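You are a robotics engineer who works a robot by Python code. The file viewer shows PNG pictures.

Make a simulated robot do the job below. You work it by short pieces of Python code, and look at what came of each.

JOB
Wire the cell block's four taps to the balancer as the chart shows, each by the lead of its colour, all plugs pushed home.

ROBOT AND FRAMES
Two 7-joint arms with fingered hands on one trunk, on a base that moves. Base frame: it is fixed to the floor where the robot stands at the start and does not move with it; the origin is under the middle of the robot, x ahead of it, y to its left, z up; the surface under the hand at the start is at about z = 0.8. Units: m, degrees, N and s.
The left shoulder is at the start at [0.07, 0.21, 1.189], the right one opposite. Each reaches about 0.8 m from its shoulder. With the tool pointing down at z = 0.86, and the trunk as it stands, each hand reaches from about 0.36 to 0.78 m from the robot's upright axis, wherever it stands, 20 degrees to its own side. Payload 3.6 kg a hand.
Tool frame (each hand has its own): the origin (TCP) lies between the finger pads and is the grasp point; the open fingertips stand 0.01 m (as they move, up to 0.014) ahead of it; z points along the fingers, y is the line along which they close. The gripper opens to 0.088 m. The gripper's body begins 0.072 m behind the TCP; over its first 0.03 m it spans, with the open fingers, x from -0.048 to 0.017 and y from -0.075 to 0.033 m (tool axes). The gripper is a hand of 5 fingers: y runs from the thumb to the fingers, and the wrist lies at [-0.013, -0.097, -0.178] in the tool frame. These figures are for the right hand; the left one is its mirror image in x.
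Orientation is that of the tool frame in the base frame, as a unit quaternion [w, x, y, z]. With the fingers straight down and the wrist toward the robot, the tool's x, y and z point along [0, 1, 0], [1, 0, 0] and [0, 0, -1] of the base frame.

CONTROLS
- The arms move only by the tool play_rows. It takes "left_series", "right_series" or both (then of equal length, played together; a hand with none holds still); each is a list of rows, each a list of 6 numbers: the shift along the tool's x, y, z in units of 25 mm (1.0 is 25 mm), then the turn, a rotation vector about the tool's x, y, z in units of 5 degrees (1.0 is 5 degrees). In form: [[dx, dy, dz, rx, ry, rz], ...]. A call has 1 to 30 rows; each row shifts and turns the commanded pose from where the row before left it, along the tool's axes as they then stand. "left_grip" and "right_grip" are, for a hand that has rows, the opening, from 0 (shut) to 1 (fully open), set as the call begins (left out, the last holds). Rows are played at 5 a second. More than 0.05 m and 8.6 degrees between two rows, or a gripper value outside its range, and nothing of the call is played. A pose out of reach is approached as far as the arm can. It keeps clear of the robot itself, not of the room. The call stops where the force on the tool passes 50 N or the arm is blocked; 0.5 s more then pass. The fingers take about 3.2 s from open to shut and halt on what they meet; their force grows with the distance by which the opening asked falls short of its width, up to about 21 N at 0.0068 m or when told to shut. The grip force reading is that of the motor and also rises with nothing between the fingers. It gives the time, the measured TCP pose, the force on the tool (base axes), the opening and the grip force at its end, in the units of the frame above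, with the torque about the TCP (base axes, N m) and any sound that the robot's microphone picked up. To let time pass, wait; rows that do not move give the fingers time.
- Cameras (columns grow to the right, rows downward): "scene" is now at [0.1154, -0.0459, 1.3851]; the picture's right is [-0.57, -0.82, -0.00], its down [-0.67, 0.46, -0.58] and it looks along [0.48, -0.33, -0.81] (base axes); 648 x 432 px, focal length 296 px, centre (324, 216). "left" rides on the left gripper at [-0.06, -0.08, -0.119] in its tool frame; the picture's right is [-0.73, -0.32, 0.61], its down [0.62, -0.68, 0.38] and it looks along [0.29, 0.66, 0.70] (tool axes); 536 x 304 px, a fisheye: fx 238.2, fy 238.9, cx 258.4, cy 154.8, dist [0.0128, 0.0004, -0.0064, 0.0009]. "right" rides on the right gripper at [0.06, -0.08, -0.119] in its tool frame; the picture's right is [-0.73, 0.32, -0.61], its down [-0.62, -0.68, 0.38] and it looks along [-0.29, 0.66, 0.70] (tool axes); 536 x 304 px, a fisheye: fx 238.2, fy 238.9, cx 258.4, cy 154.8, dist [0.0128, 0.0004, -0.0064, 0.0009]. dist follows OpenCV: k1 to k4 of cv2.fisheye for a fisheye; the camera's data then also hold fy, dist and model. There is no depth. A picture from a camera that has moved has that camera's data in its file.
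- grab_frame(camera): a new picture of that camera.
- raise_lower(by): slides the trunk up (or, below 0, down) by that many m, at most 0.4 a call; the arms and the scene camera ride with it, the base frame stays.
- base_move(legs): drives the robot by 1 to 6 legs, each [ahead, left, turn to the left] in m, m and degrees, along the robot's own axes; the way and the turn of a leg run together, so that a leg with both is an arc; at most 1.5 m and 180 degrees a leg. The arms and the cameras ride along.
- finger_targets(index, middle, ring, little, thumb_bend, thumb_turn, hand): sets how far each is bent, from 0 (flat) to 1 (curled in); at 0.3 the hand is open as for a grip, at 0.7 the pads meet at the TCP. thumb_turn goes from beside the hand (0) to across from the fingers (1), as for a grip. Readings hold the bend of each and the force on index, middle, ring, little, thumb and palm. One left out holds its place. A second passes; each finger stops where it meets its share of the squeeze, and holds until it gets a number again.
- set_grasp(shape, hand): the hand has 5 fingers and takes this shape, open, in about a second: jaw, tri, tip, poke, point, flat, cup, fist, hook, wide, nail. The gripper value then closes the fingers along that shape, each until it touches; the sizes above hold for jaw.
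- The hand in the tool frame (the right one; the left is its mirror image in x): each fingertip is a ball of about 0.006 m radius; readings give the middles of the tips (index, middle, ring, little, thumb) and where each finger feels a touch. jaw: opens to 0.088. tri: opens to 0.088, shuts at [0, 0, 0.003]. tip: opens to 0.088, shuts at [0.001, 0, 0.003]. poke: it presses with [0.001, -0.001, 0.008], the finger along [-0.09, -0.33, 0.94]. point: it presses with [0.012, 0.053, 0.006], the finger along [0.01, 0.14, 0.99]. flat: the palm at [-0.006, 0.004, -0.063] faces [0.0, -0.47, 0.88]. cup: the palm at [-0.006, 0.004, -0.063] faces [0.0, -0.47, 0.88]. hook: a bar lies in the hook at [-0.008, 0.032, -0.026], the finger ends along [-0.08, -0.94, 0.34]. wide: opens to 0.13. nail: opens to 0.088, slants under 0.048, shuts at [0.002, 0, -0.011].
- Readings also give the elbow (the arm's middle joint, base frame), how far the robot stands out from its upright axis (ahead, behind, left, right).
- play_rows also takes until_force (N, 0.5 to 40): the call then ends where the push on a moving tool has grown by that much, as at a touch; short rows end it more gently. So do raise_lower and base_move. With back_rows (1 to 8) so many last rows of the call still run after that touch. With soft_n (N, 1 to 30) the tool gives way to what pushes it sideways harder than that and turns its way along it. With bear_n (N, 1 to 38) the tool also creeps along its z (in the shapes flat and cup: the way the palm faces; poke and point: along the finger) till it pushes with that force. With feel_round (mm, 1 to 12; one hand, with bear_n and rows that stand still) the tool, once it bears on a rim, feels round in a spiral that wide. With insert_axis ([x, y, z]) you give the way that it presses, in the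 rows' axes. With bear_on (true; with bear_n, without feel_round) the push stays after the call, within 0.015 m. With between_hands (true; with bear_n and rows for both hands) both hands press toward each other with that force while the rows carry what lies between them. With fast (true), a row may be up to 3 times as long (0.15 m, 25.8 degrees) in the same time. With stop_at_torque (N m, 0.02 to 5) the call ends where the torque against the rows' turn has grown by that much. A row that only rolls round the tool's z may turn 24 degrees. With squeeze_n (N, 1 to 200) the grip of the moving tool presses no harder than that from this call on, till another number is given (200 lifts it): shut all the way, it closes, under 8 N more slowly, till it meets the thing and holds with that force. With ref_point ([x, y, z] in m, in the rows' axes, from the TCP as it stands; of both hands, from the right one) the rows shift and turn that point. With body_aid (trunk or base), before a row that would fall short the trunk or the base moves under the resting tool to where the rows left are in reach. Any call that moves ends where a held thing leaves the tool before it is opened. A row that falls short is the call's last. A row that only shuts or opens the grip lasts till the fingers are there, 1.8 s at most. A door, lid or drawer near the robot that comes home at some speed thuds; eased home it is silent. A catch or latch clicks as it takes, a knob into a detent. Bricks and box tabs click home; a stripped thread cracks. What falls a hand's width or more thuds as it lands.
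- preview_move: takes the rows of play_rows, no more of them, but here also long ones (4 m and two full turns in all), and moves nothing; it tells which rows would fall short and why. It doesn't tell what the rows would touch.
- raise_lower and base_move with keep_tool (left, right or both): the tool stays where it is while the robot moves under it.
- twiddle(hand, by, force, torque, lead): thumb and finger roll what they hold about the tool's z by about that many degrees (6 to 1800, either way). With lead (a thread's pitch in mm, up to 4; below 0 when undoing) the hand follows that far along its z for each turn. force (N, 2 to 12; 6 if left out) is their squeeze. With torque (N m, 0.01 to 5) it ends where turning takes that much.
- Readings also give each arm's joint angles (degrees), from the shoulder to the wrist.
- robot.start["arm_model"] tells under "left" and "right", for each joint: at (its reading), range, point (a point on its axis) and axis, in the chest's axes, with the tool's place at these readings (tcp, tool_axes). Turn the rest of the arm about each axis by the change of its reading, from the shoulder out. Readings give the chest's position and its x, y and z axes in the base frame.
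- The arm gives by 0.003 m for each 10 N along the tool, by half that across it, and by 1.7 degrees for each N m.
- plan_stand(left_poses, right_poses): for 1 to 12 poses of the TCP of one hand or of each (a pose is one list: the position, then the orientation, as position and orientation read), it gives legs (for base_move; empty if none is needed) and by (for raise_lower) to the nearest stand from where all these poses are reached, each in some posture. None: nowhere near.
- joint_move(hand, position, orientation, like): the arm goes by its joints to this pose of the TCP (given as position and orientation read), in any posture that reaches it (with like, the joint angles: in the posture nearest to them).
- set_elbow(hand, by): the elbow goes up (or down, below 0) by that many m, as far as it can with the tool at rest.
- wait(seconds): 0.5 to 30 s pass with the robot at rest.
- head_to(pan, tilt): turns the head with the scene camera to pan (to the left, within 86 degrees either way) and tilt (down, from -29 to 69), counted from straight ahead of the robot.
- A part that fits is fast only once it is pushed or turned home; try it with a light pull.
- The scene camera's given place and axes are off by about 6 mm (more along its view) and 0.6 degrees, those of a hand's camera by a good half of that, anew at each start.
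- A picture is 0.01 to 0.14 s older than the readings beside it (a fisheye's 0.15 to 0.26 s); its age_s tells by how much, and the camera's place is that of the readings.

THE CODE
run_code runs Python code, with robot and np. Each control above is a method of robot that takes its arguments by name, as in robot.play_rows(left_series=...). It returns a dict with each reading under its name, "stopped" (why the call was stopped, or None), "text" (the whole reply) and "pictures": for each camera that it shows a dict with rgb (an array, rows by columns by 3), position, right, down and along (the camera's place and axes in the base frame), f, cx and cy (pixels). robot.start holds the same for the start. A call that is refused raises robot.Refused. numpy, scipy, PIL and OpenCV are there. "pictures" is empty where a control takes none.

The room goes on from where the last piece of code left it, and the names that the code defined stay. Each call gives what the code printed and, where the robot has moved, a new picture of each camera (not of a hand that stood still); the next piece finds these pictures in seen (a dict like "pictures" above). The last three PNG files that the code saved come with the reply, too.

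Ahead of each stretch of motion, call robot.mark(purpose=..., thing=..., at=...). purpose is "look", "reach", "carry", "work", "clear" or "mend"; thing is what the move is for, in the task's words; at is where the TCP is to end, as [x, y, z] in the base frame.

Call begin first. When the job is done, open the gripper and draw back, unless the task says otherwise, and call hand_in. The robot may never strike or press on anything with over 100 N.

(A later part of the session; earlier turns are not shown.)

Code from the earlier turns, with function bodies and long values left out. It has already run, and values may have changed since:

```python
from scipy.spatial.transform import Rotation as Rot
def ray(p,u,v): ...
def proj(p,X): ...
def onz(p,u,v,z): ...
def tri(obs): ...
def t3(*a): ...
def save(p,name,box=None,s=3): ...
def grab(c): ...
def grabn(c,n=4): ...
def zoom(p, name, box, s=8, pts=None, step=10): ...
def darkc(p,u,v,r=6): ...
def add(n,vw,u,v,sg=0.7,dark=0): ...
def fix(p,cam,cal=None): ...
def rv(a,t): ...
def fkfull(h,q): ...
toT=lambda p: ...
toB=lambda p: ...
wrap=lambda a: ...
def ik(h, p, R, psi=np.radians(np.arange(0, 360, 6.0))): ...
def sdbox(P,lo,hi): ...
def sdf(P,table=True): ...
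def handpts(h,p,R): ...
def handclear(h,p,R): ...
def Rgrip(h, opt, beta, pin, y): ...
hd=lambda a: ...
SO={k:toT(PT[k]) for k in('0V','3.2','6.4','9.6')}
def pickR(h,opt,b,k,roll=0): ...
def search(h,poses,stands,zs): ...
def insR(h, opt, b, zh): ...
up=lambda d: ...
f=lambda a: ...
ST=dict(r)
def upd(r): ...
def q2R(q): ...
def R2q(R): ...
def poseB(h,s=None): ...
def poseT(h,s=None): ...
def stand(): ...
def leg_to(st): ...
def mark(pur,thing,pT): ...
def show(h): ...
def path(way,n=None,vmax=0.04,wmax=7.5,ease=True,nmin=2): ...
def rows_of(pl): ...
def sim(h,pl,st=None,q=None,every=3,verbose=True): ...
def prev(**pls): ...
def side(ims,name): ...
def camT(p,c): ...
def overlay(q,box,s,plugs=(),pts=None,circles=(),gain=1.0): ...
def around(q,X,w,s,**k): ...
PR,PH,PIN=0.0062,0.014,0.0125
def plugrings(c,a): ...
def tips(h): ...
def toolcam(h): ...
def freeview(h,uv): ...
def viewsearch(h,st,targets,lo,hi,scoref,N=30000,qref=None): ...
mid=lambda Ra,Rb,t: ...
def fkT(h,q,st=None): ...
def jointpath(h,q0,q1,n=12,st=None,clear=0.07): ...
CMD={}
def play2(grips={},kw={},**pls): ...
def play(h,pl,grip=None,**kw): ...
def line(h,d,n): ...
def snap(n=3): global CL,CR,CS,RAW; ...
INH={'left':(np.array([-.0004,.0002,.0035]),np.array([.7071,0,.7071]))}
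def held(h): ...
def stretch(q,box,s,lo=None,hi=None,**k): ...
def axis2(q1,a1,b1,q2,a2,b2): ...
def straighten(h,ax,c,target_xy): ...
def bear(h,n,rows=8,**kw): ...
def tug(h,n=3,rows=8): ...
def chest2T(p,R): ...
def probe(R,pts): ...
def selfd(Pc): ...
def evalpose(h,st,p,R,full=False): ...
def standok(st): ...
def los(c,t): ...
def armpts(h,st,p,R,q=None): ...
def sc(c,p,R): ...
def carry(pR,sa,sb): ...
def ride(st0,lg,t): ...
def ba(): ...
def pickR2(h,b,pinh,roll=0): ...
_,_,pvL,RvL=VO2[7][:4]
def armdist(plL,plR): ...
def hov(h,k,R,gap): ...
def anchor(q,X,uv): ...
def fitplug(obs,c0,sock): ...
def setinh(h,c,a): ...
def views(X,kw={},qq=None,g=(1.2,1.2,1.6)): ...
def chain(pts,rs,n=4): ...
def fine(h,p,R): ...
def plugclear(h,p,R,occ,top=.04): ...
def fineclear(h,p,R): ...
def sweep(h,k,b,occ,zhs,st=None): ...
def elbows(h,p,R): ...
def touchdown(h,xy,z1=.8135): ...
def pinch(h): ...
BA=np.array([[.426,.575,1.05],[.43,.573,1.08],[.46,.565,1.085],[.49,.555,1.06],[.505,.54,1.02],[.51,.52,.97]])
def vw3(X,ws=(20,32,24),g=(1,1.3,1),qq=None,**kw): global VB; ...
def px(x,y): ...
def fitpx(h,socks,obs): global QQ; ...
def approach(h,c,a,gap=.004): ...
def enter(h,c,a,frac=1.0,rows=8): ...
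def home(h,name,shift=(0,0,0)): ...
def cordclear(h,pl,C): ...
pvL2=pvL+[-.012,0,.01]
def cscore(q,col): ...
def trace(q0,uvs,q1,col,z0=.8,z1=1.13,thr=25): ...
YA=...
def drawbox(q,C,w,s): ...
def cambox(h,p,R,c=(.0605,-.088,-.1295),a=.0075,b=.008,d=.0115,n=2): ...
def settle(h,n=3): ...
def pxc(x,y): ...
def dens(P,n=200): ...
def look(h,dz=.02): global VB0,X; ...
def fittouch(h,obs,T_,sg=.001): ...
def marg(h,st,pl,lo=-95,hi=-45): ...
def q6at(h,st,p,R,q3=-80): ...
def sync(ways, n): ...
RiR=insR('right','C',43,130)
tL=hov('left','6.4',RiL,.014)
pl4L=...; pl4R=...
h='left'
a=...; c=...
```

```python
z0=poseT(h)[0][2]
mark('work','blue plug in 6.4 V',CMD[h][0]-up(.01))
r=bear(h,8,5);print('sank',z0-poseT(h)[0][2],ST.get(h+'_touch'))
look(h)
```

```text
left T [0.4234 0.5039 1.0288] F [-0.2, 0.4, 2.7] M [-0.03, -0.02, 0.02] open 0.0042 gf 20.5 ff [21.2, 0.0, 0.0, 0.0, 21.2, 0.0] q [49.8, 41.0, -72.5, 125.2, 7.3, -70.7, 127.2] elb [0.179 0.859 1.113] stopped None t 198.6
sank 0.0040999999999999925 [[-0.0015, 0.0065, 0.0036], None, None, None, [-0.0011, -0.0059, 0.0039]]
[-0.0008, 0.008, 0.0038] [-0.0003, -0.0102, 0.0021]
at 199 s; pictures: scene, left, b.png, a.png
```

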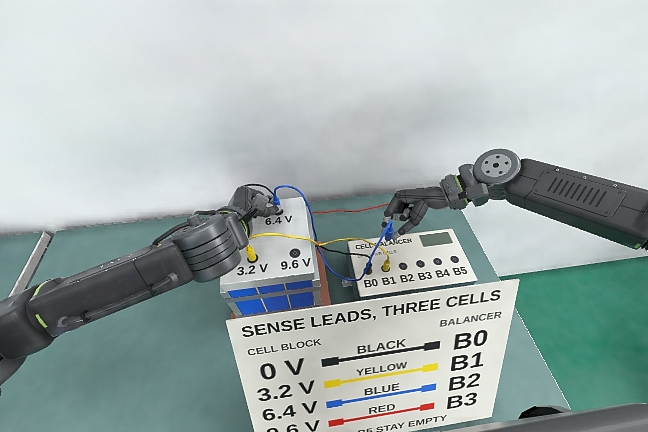

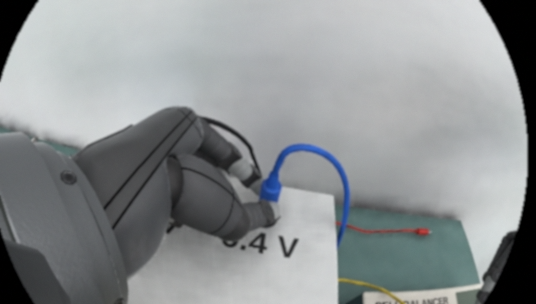

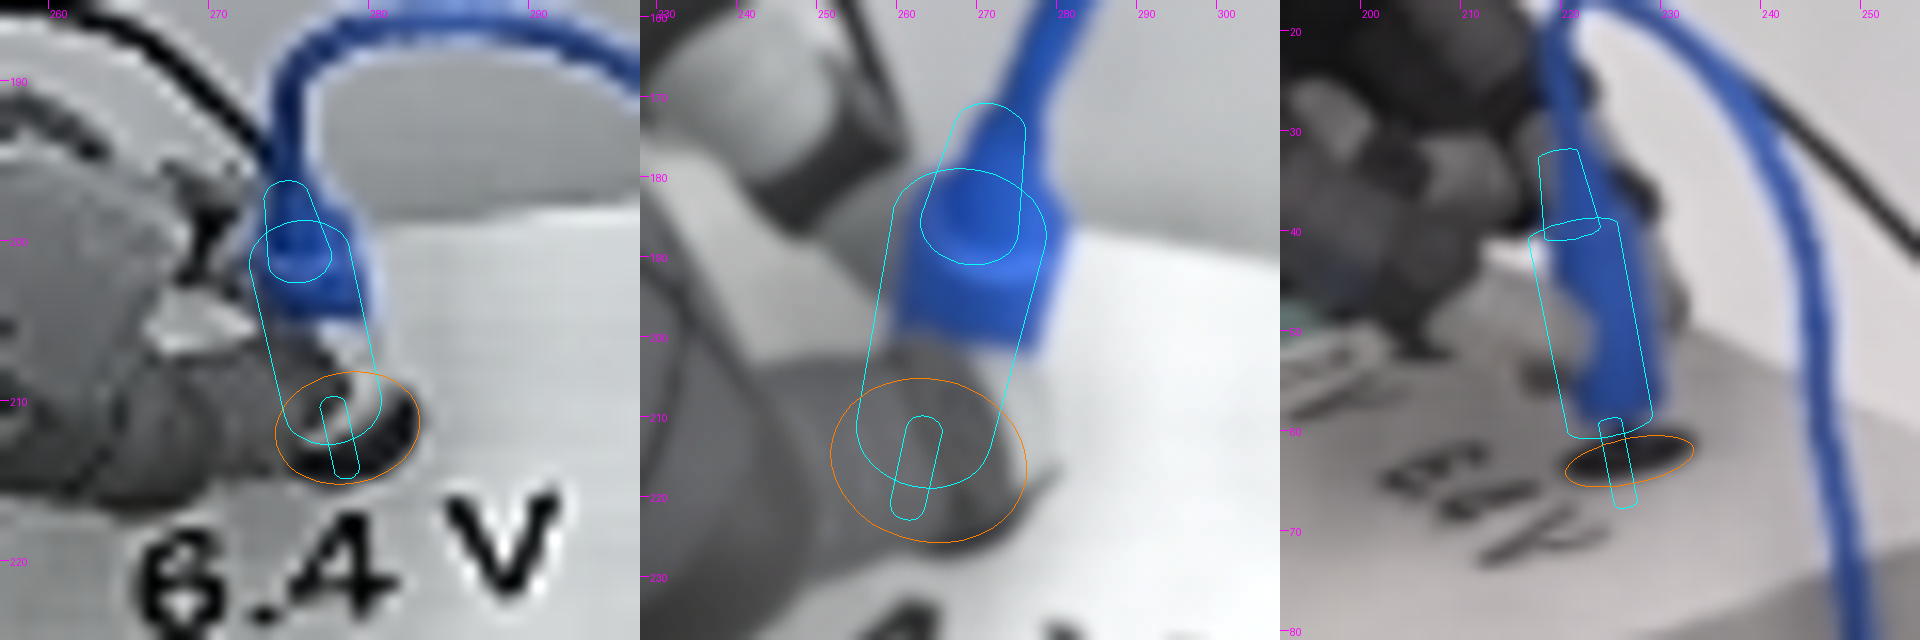

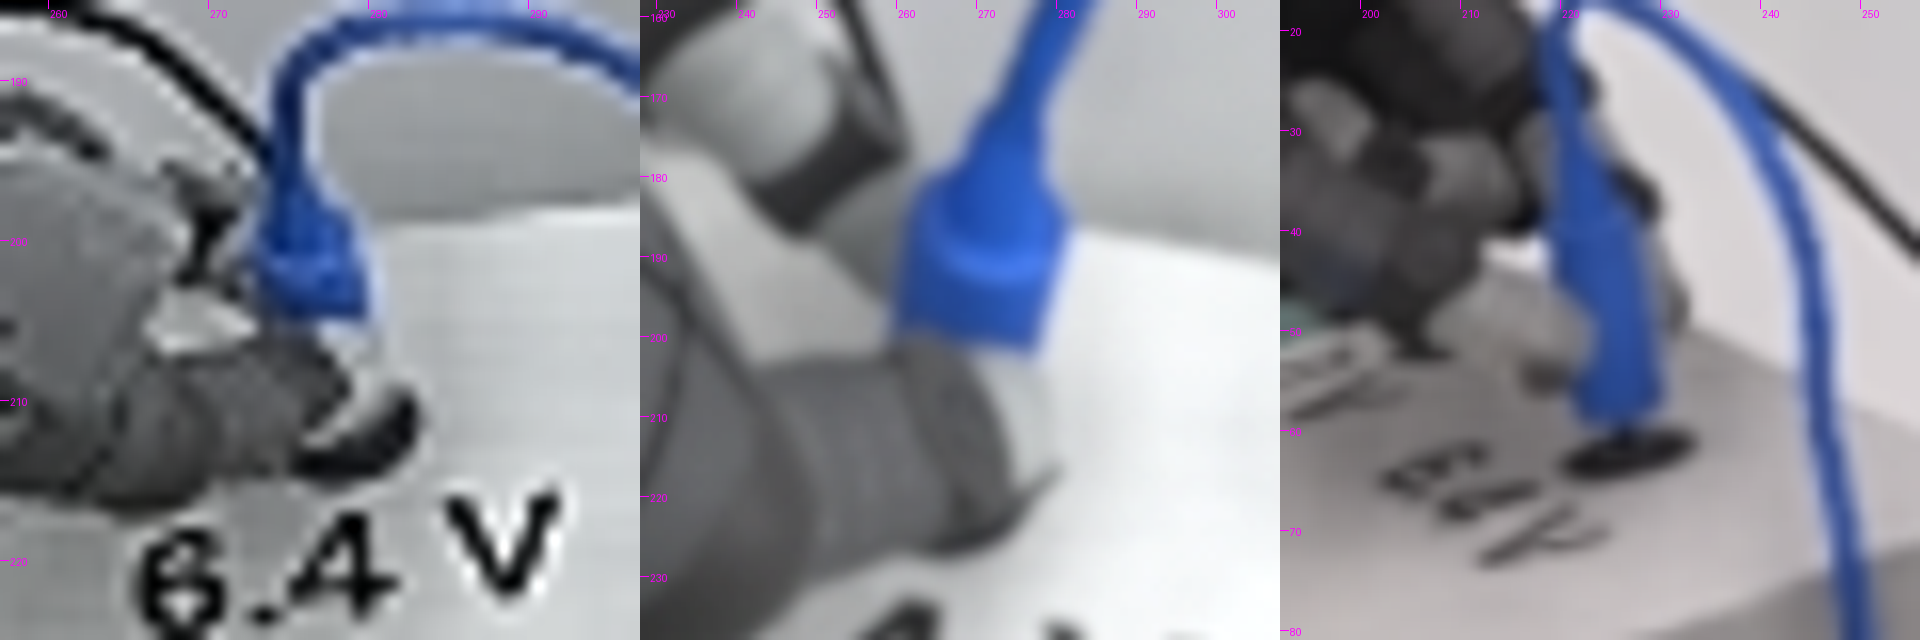

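```python
def finish(h,name):
    r=bear(h,18,10);print('sank',round(z0-poseT(h)[0][2],4))
    if 'snap' not in r['text']: return False
    mark('work','light pull: '+name,CMD[h][0]+up(.003))
    tug(h,2.5,7);print('net',round(z0-poseT(h)[0][2],4));return True
print(finish(h,'blue plug in 6.4 V'));look(h);show('right')
```

```text
left T [0.4237 0.5049 1.0199] F [1.7, 0.2, 15.2] M [-0.01, 0.02, -0.01] open 0.0042 gf 21.4 ff [22.7, 0.0, 0.1, 0.0, 22.3, 0.0] q [48.4, 41.0, -72.7, 124.2, 5.6, -69.1, 127.5] elb [0.177 0.86  1.107] stopped None t 201.0
['heard: snap']
sank 0.013
left T [0.4244 0.503  1.0253] F [-1.9, 0.9, -2.3] M [-0.02, 0.06, 0.0] open 0.0037 gf 21.1 ff [19.8, 0.0, 0.0, 0.0, 21.2, 0.0] q [48.9, 40.7, -72.0, 125.0, 6.9, -70.6, 126.7] elb [0.18  0.858 1.108] stopped None t 202.9
net 0.0076
True
[-0.0011, 0.0071, 0.0038] [0.0018, -0.0097, 0.002]
right T [0.3454 0.2894 0.999 ] F [0.4, 0.2, -0.3] M [-0.01, -0.02, 0.0] open 0.0044 gf 9.7 ff [10.3, 0.0, 0.1, 0.0, 10.1, 0.0] q [57.1, 66.7, -76.4, 100.4, 132.6, -49.1, -19.1] elb [ 0.111 -0.011  1.192] stopped None t 202.9
at 203 s; pictures: scene, b.png, a.png
```

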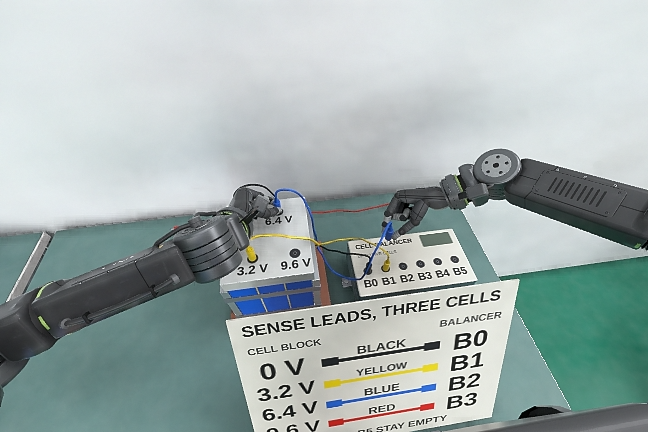

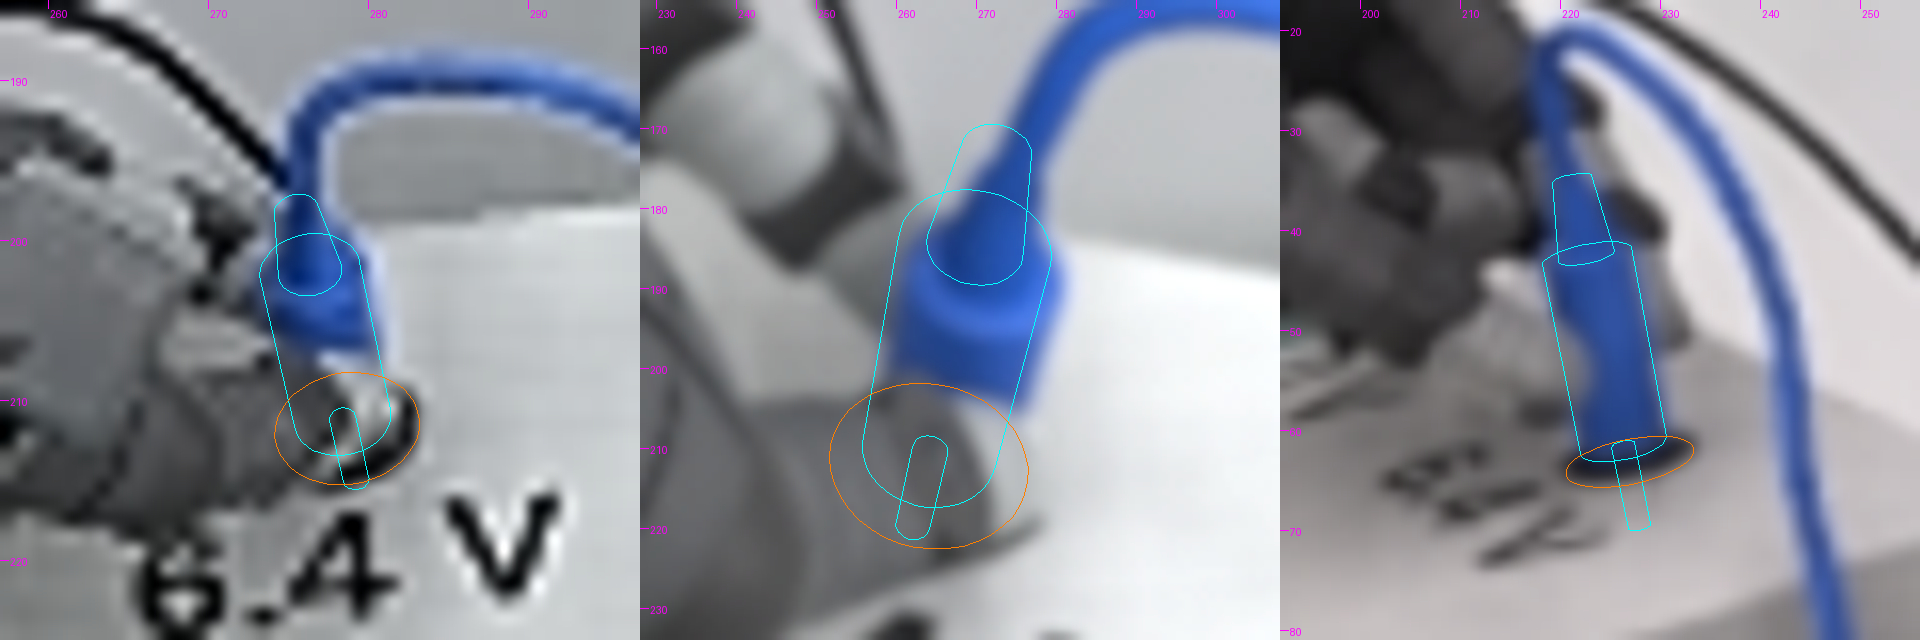

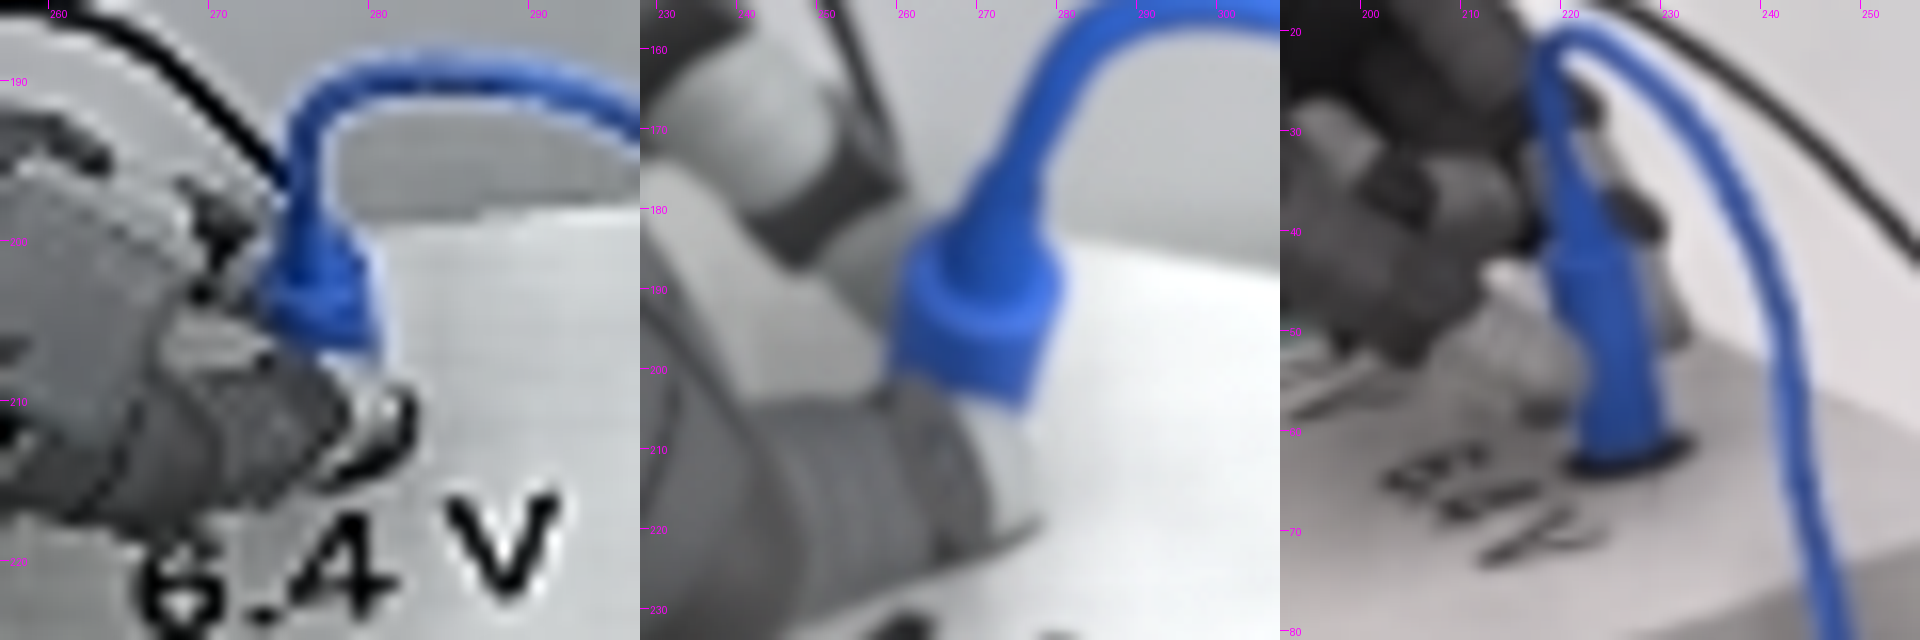

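```python
pL,RL=CMD['left'];fwL=hd(np.degrees(np.arctan2(RL[1,2],RL[0,2])))
INH['right']=(np.array([.0005,.0012,.0055]),INH['right'][1])
tR=hov('right','B2',RiR,.014)
pl5L,pl5R=sync([[(0,pL,RL),(.17,pL-fwL*.018+up(.02),RL),(.48,np.array([.40,.515,1.105]),mid(RL,RvL,.15)),(.8,np.array([.35,.465,1.11]),mid(RL,RvL,.7)),(1,pvL2,RvL)],
 [(0,*CMD['right']),(.55,np.array([.342,.25,.965]),RiR),(1,tR,RiR)]],18)
sim('left',pl5L);sim('right',pl5R);print(armdist(pl5L,pl5R))
print(cordclear('left',pl5L,np.array(BA)),cordclear('left',pl5L,np.array(YA)),[round(float(plugclear('left',*x,['0V','3.2'])),3) for x in pl5L],[round(float(plugclear('left',*x,['6.4'],.07)),3) for x in pl5L],sep='\n')
print([round(float(plugclear('right',*x,['B0','B1'],.075)),3) for x in pl5R])
print(max(np.degrees(Rot.from_matrix(a_[1].T@b_[1]).magnitude()) for a_,b_ in zip(pl5L,pl5L[1:])))
prev(left=pl5L,right=pl5R)
```

```text
0 [0.424 0.503 1.025] [ 48.  39. -70. 124.   7. -71. 125.] elb [0.17 0.87 1.1 ] arm 0.057 self 0.119 hand 0.004 jm 10 dq 2
3 [0.419 0.515 1.036] [ 47.  42. -68. 127.   8. -72. 124.] elb [0.16 0.88 1.1 ] arm 0.068 self 0.123 hand 0.015 jm 9 dq 1
6 [0.41  0.518 1.073] [ 49.  43. -64. 132.  14. -73. 116.] elb [0.16 0.89 1.11] arm 0.094 self 0.127 hand 0.055 jm 8 dq 4
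9 [0.398 0.514 1.106] [ 51.  45. -61. 135.  20. -71. 103.] elb [0.17 0.9  1.13] arm 0.119 self 0.130 hand 0.093 jm 9 dq 6
12 [0.367 0.483 1.109] [ 52.  45. -61. 136.  29. -61.  66.] elb [0.17 0.9  1.13] arm 0.124 self 0.130 hand 0.112 jm 8 dq 12
15 [0.336 0.45  1.102] [ 57.  40. -64. 134.  42. -58.  31.] elb [0.19 0.88 1.13] arm 0.123 self 0.123 hand 0.093 jm 10 dq 11
18 [0.324 0.435 1.085] [ 58.  37. -66. 132.  47. -58.  15.] elb [0.21 0.86 1.13] arm 0.113 self 0.118 hand 0.073 jm 12 dq 3
0 [0.345 0.29  1.   ] [ 53.  66. -72. 100. 131. -51. -18.] elb [ 0.09 -0.02  1.19] arm 0.081 self 0.158 hand 0.103 jm 30 dq 5
3 [0.345 0.28  0.995] [ 51.  67. -70.  98. 131. -52. -20.] elb [ 0.09 -0.02  1.19] arm 0.082 self 0.158 hand 0.100 jm 29 dq 1
6 [0.343 0.264 0.983] [ 47.  67. -67.  96. 132. -54. -24.] elb [ 0.08 -0.02  1.18] arm 0.083 self 0.158 hand 0.091 jm 27 dq 1
9 [0.342 0.252 0.969] [ 44.  66. -64.  93. 132. -56. -27.] elb [ 0.08 -0.02  1.17] arm 0.083 self 0.158 hand 0.077 jm 25 dq 1
12 [0.341 0.245 0.952] [ 41.  65. -62.  90. 132. -57. -29.] elb [ 0.08 -0.02  1.16] arm 0.080 self 0.157 hand 0.060 jm 24 dq 1
15 [0.34  0.241 0.931] [ 38.  64. -61.  87. 132. -57. -32.] elb [ 0.08 -0.02  1.15] arm 0.078 self 0.154 hand 0.038 jm 24 dq 1
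18 [0.339 0.24  0.919] [ 37.  63. -61.  86. 132. -57. -34.] elb [ 0.08 -0.01  1.15] arm 0.076 self 0.153 hand 0.027 jm 24 dq 0
0.179
[0.011, 0.011, 0.01, 0.009, 0.008, 0.012, 0.015, 0.021, 0.032, 0.039, 0.047, 0.059, 0.076, 0.094, 0.112, 0.125, 0.134, 0.141, 0.144]
[0.0, 0.002, 0.006, 0.013, 0.021, 0.026, 0.031, 0.039, 0.047, 0.047, 0.043, 0.04, 0.036, 0.036, 0.037, 0.033, 0.031, 0.03, 0.031]
[0.005, 0.005, 0.004, 0.004, 0.005, 0.012, 0.026, 0.042, 0.054, 0.061, 0.069, 0.07, 0.073, 0.078, 0.083, 0.084, 0.083, 0.083, 0.084]
[0.006, 0.007, 0.008, 0.012, 0.016, 0.016, 0.015, 0.018, 0.026, 0.03, 0.033, 0.042, 0.056, 0.072, 0.081, 0.087, 0.092, 0.096, 0.098]
[0.039, 0.039, 0.038, 0.036, 0.035, 0.032, 0.029, 0.026, 0.025, 0.023, 0.022, 0.022, 0.023, 0.025, 0.026, 0.027, 0.027, 0.027, 0.027]
12.02731651249454
every row is in reach
at 203 s; pictures: scene
```

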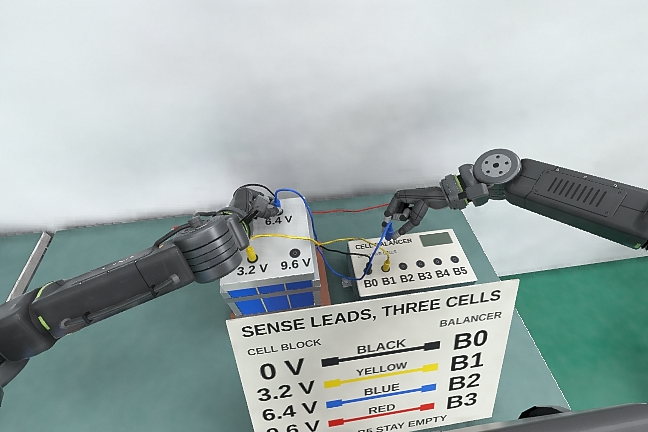

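```python
pl5L,pl5R=sync([[(0,pL,RL),(.11,pL-fwL*.016+up(.02),RL),(.33,np.array([.40,.515,1.105]),mid(RL,RvL,.15)),(.76,np.array([.35,.465,1.11]),mid(RL,RvL,.7)),(1,pvL2,RvL)],
 [(0,*CMD['right']),(.55,np.array([.342,.25,.965]),RiR),(1,tR,RiR)]],21)
def maxrot(pl):return max(np.degrees(Rot.from_matrix(a_[1].T@b_[1]).magnitude()) for a_,b_ in zip(pl,pl[1:]))
print(maxrot(pl5L))
if maxrot(pl5L)<8.5:
    mark('clear','blue plug in 6.4 V',pvL2)
    play('left',[CMD['left']]*5,grip=.25)
    if ST['left_opening']>.018:
        mark('carry','blue lead plug to B2',tR)
        play2({},left=pl5L,right=pl5R)
        h='right';S=SO['B2'];print(ST['right_touch']);look(h,.025)
```

```text
7.458800937981116
left T [0.4246 0.5036 1.0255] F [0.4, -0.8, -0.2] M [0.03, -0.04, -0.04] open 0.0241 gf 0.0 ff [0.1, 0.0, 0.0, 0.0, 0.0, 0.0] q [48.9, 40.7, -71.9, 125.0, 6.9, -70.5, 126.7] elb [0.18  0.858 1.108] stopped None t 205.1
left T [0.3235 0.4367 1.0843] F [-0.3, 0.1, -0.5] M [0.0, -0.02, 0.0] open 0.0241 gf 0.0 ff [0.0, 0.1, 0.0, 0.0, 0.0, 0.0] q [86.2, 41.3, -95.6, 132.8, 41.8, -41.7, 36.3] elb [0.234 0.862 1.247] stopped None t 210.0
right T [0.3401 0.2391 0.9198] F [0.2, 0.4, -0.6] M [0.06, 0.03, -0.01] open 0.0037 gf 8.9 ff [9.8, 0.0, 0.1, 0.0, 9.8, 0.0] q [46.1, 64.6, -74.0, 86.7, 138.7, -53.2, -37.4] elb [ 0.104 -0.006  1.162] stopped None t 210.0
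[[0.0, 0.0084, 0.0041], None, None, None, [0.0015, -0.0051, 0.0031]]
[0.0001, 0.0106, 0.0044] [0.0003, -0.0069, 0.0031]
at 210 s; pictures: scene, right, left, b.png, a.png
```

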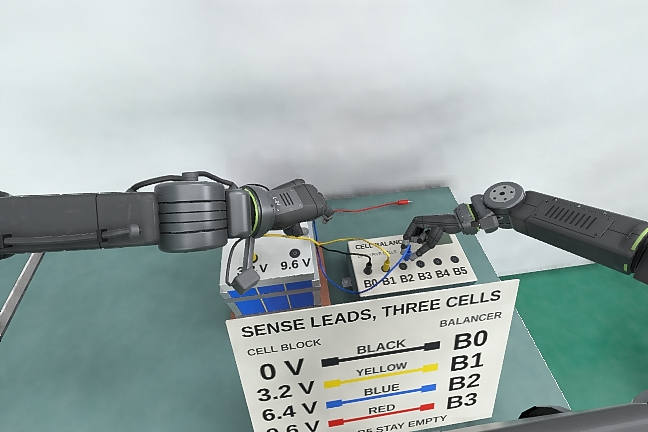

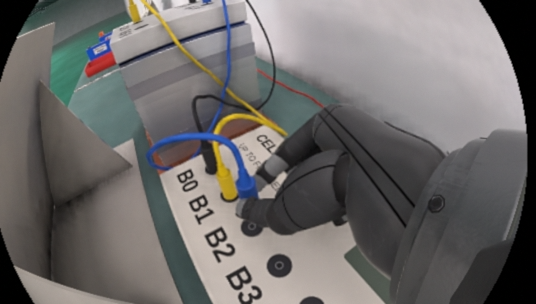

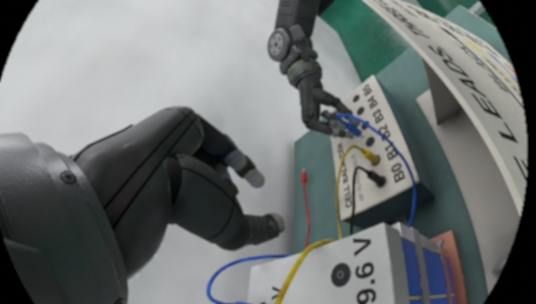

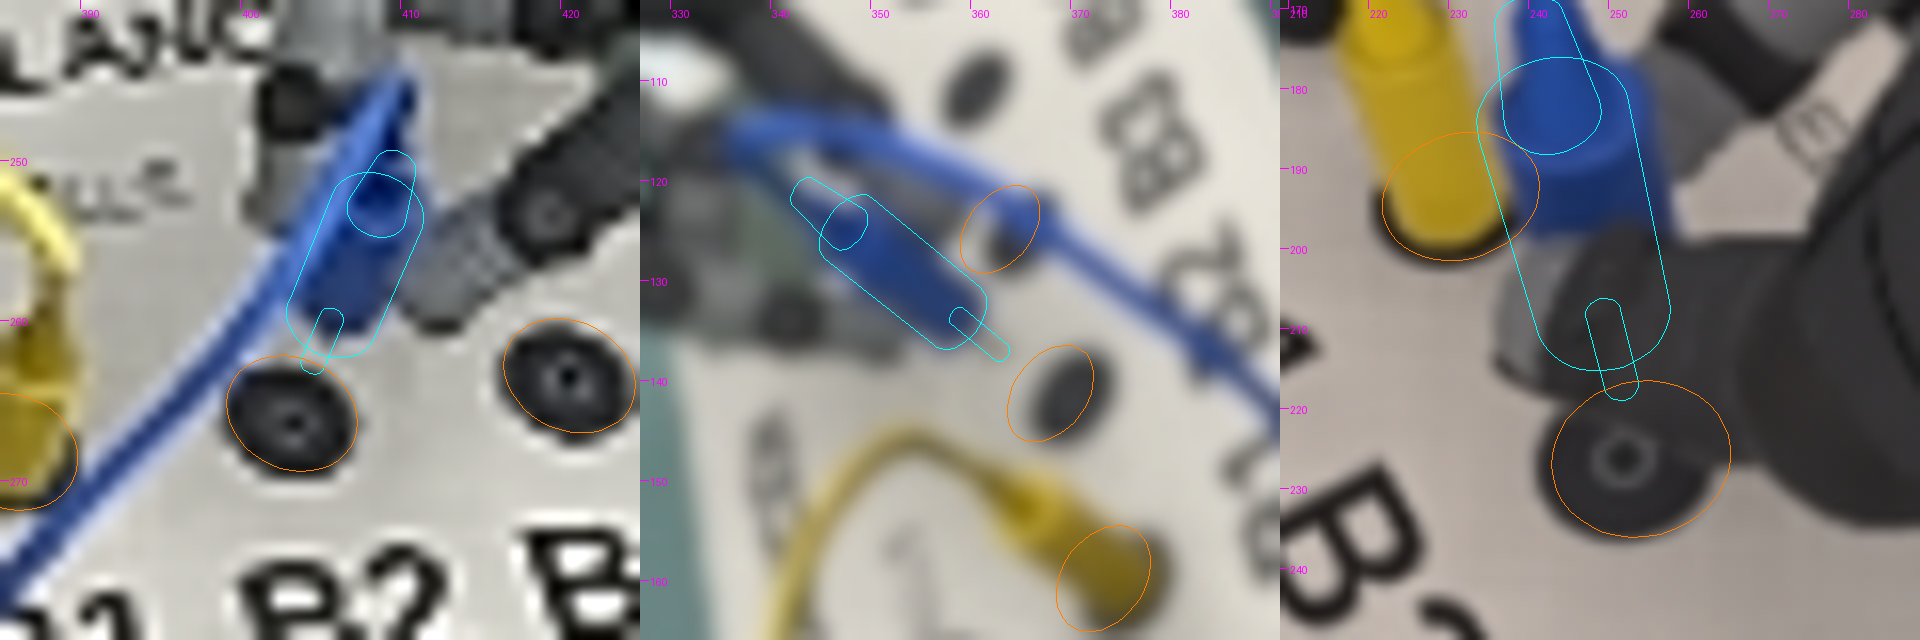

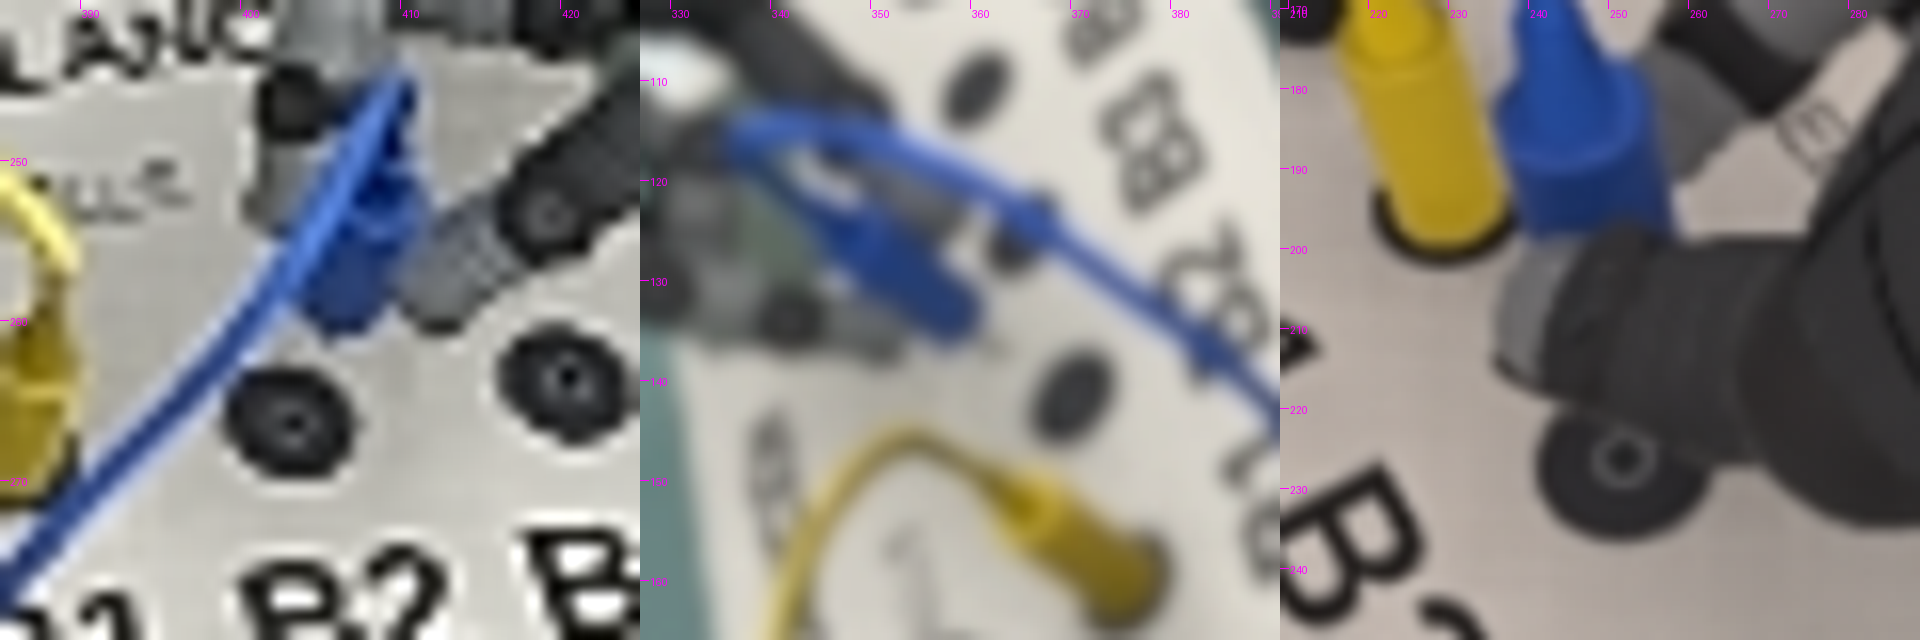

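```python
c,a=fitpx(h,[(291,422),(1072,397),(1624,459)],[(-PH,380,200,.3),(PH,342,298,.3),(-PH,843,238,.3),(PH,950,313,.3),(PH+PIN,1003,352,.4),(None,780,190,.6),(-PH,1572,112,.6),(None,1597,228,.6)])
approach(h,c,a)
```

```text
res [-1.3  0.5 -0.3 -0.4  1.8 -0.6  0.6 -1.3  0.4 -0.1  0.7  0.8  1.7  1.   0.2 -0.1  0.1]
centre-sock mm [ 3.1 -1.3 42. ] axis [-0.021 -0.034 -0.999] tilt 2.3 tip-sock mm [ 2.6 -2.2 15.5] sd [0.6 1. ]
(array([-0.0004,  0.0028,  0.0023]), array([-0.7393, -0.0376,  0.6723]))
right T [0.3354 0.2388 0.9077] F [-0.4, 0.6, -0.5] M [-0.01, -0.01, 0.0] open 0.0037 gf 9.4 ff [9.8, 0.0, 0.0, 0.0, 9.8, 0.0] q [43.1, 63.7, -72.7, 84.8, 141.3, -53.1, -42.3] elb [ 0.097 -0.003  1.153] stopped None t 211.0
[0.0001, 0.0106, 0.0044] [0.0003, -0.0069, 0.0031]
at 211 s; pictures: scene, right, b.png, a.png
```

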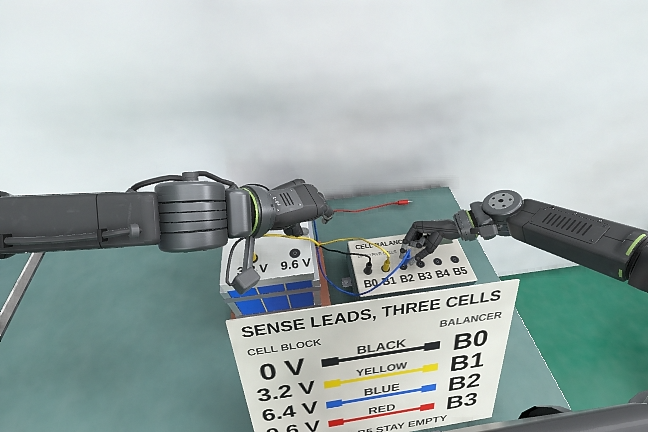

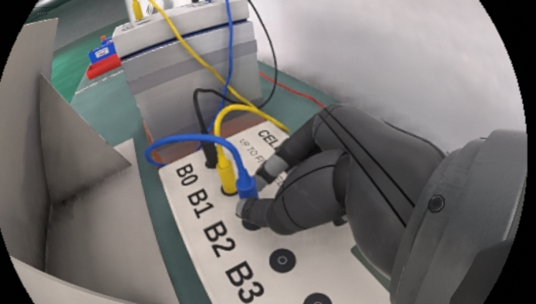

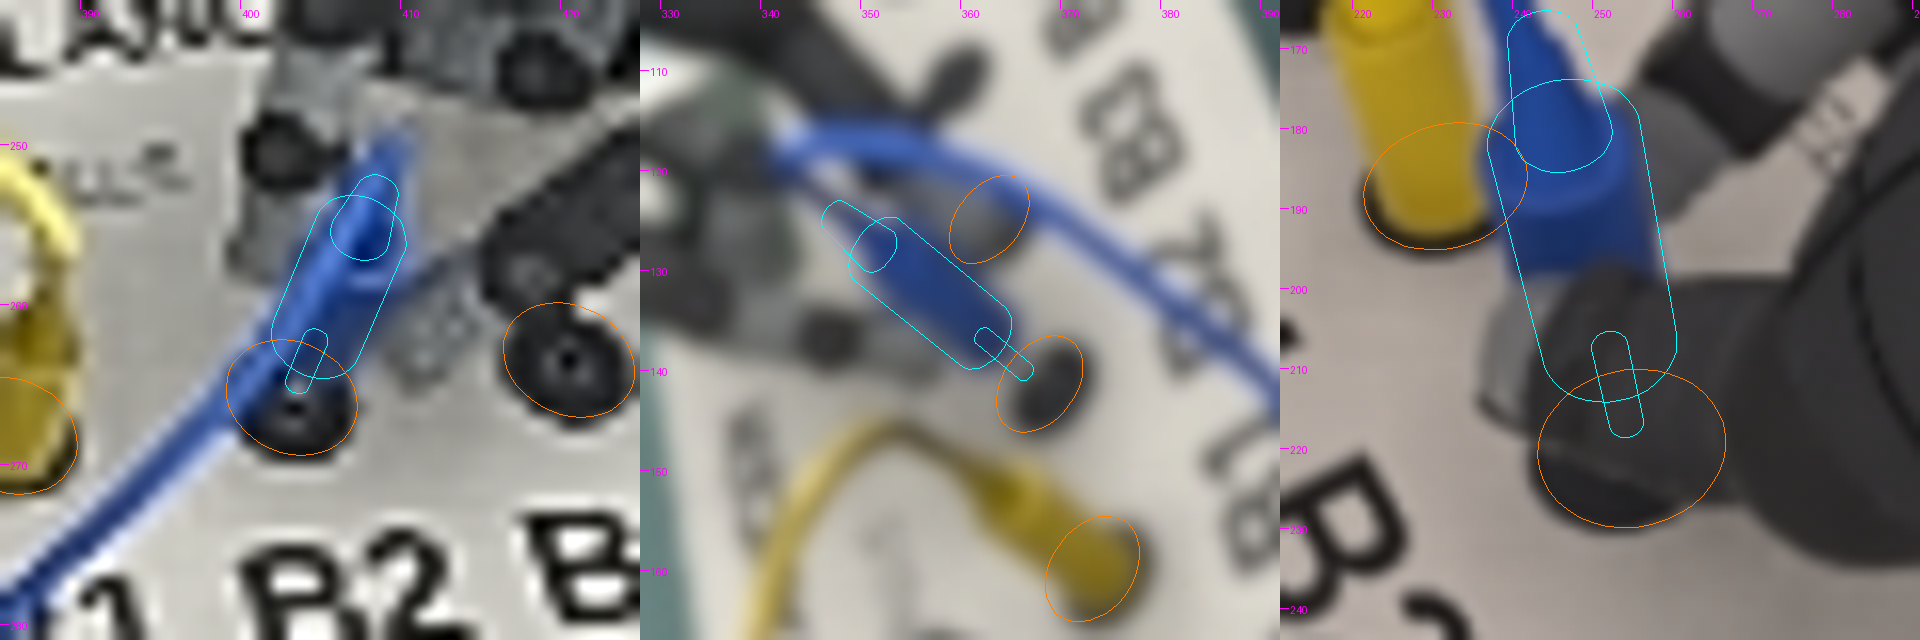

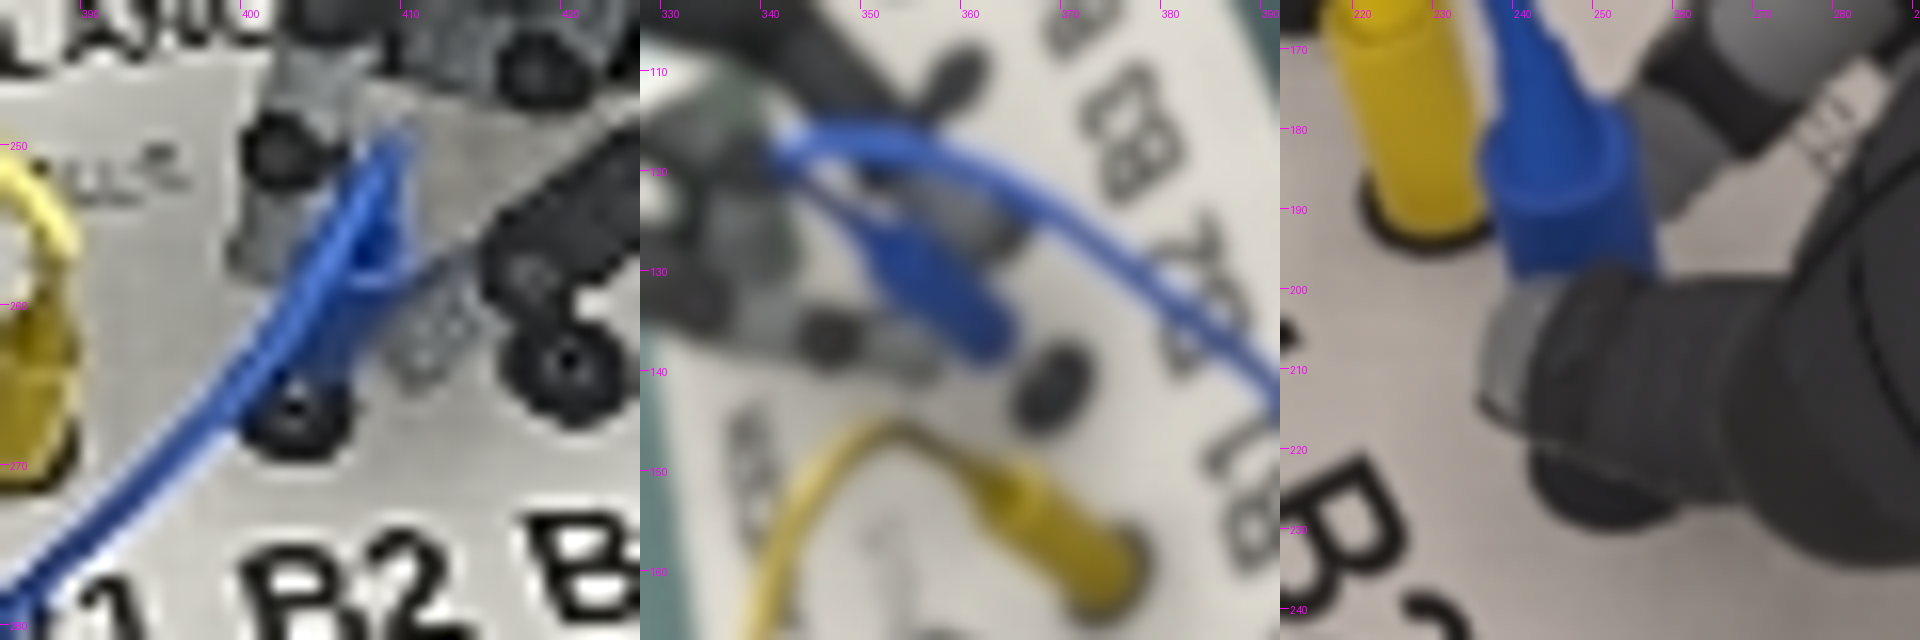

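```python
c,a=fitpx(h,[(291,406),(1053,389),(1619,450)],[(-PH,367,248,.3),(PH,323,342,.4),(None,303,386,.4),(-PH,885,255,.3),(PH,987,333,.3),(None,822,208,.6),(-PH,1553,152,.6),(None,1582,270,.6)])
mark('work','blue plug into B2',CMD[h][0]-up(.008))
enter(h,c,a,.6);print(ST[h+'_touch'])
```

```text
res [-1.3  0.5  0.  -0.2  0.4  1.2 -0.4  0.2 -1.   1.1  0.9  1.   0.2  0.  -0.   0. ]
centre-sock mm [ 0.2 -0.7 30.9] axis [-0.006 -0.012 -1.   ] tilt 0.7 tip-sock mm [ 0.1 -1.   4.4] sd [0.7 0.9]
(array([-0.0006,  0.0025,  0.0015]), array([-0.7425, -0.0495,  0.668 ]))
right T [0.3363 0.2419 0.9005] F [0.0, -0.5, 1.6] M [-0.02, 0.01, 0.02] open 0.0037 gf 9.8 ff [10.0, 0.0, 0.1, 0.1, 10.1, 0.0] q [42.0, 62.8, -72.2, 83.7, 141.9, -53.1, -44.0] elb [ 0.099 -0.001  1.148] stopped None t 213.3
pred centre [ 0.7  0.1 24. ]
[0.0001, 0.0106, 0.0044] [0.0006, -0.0081, 0.0031]
[[0.0002, 0.0081, 0.0038], None, None, None, [0.001, -0.0049, 0.0025]]
at 213 s; pictures: scene, right, b.png, a.png
```

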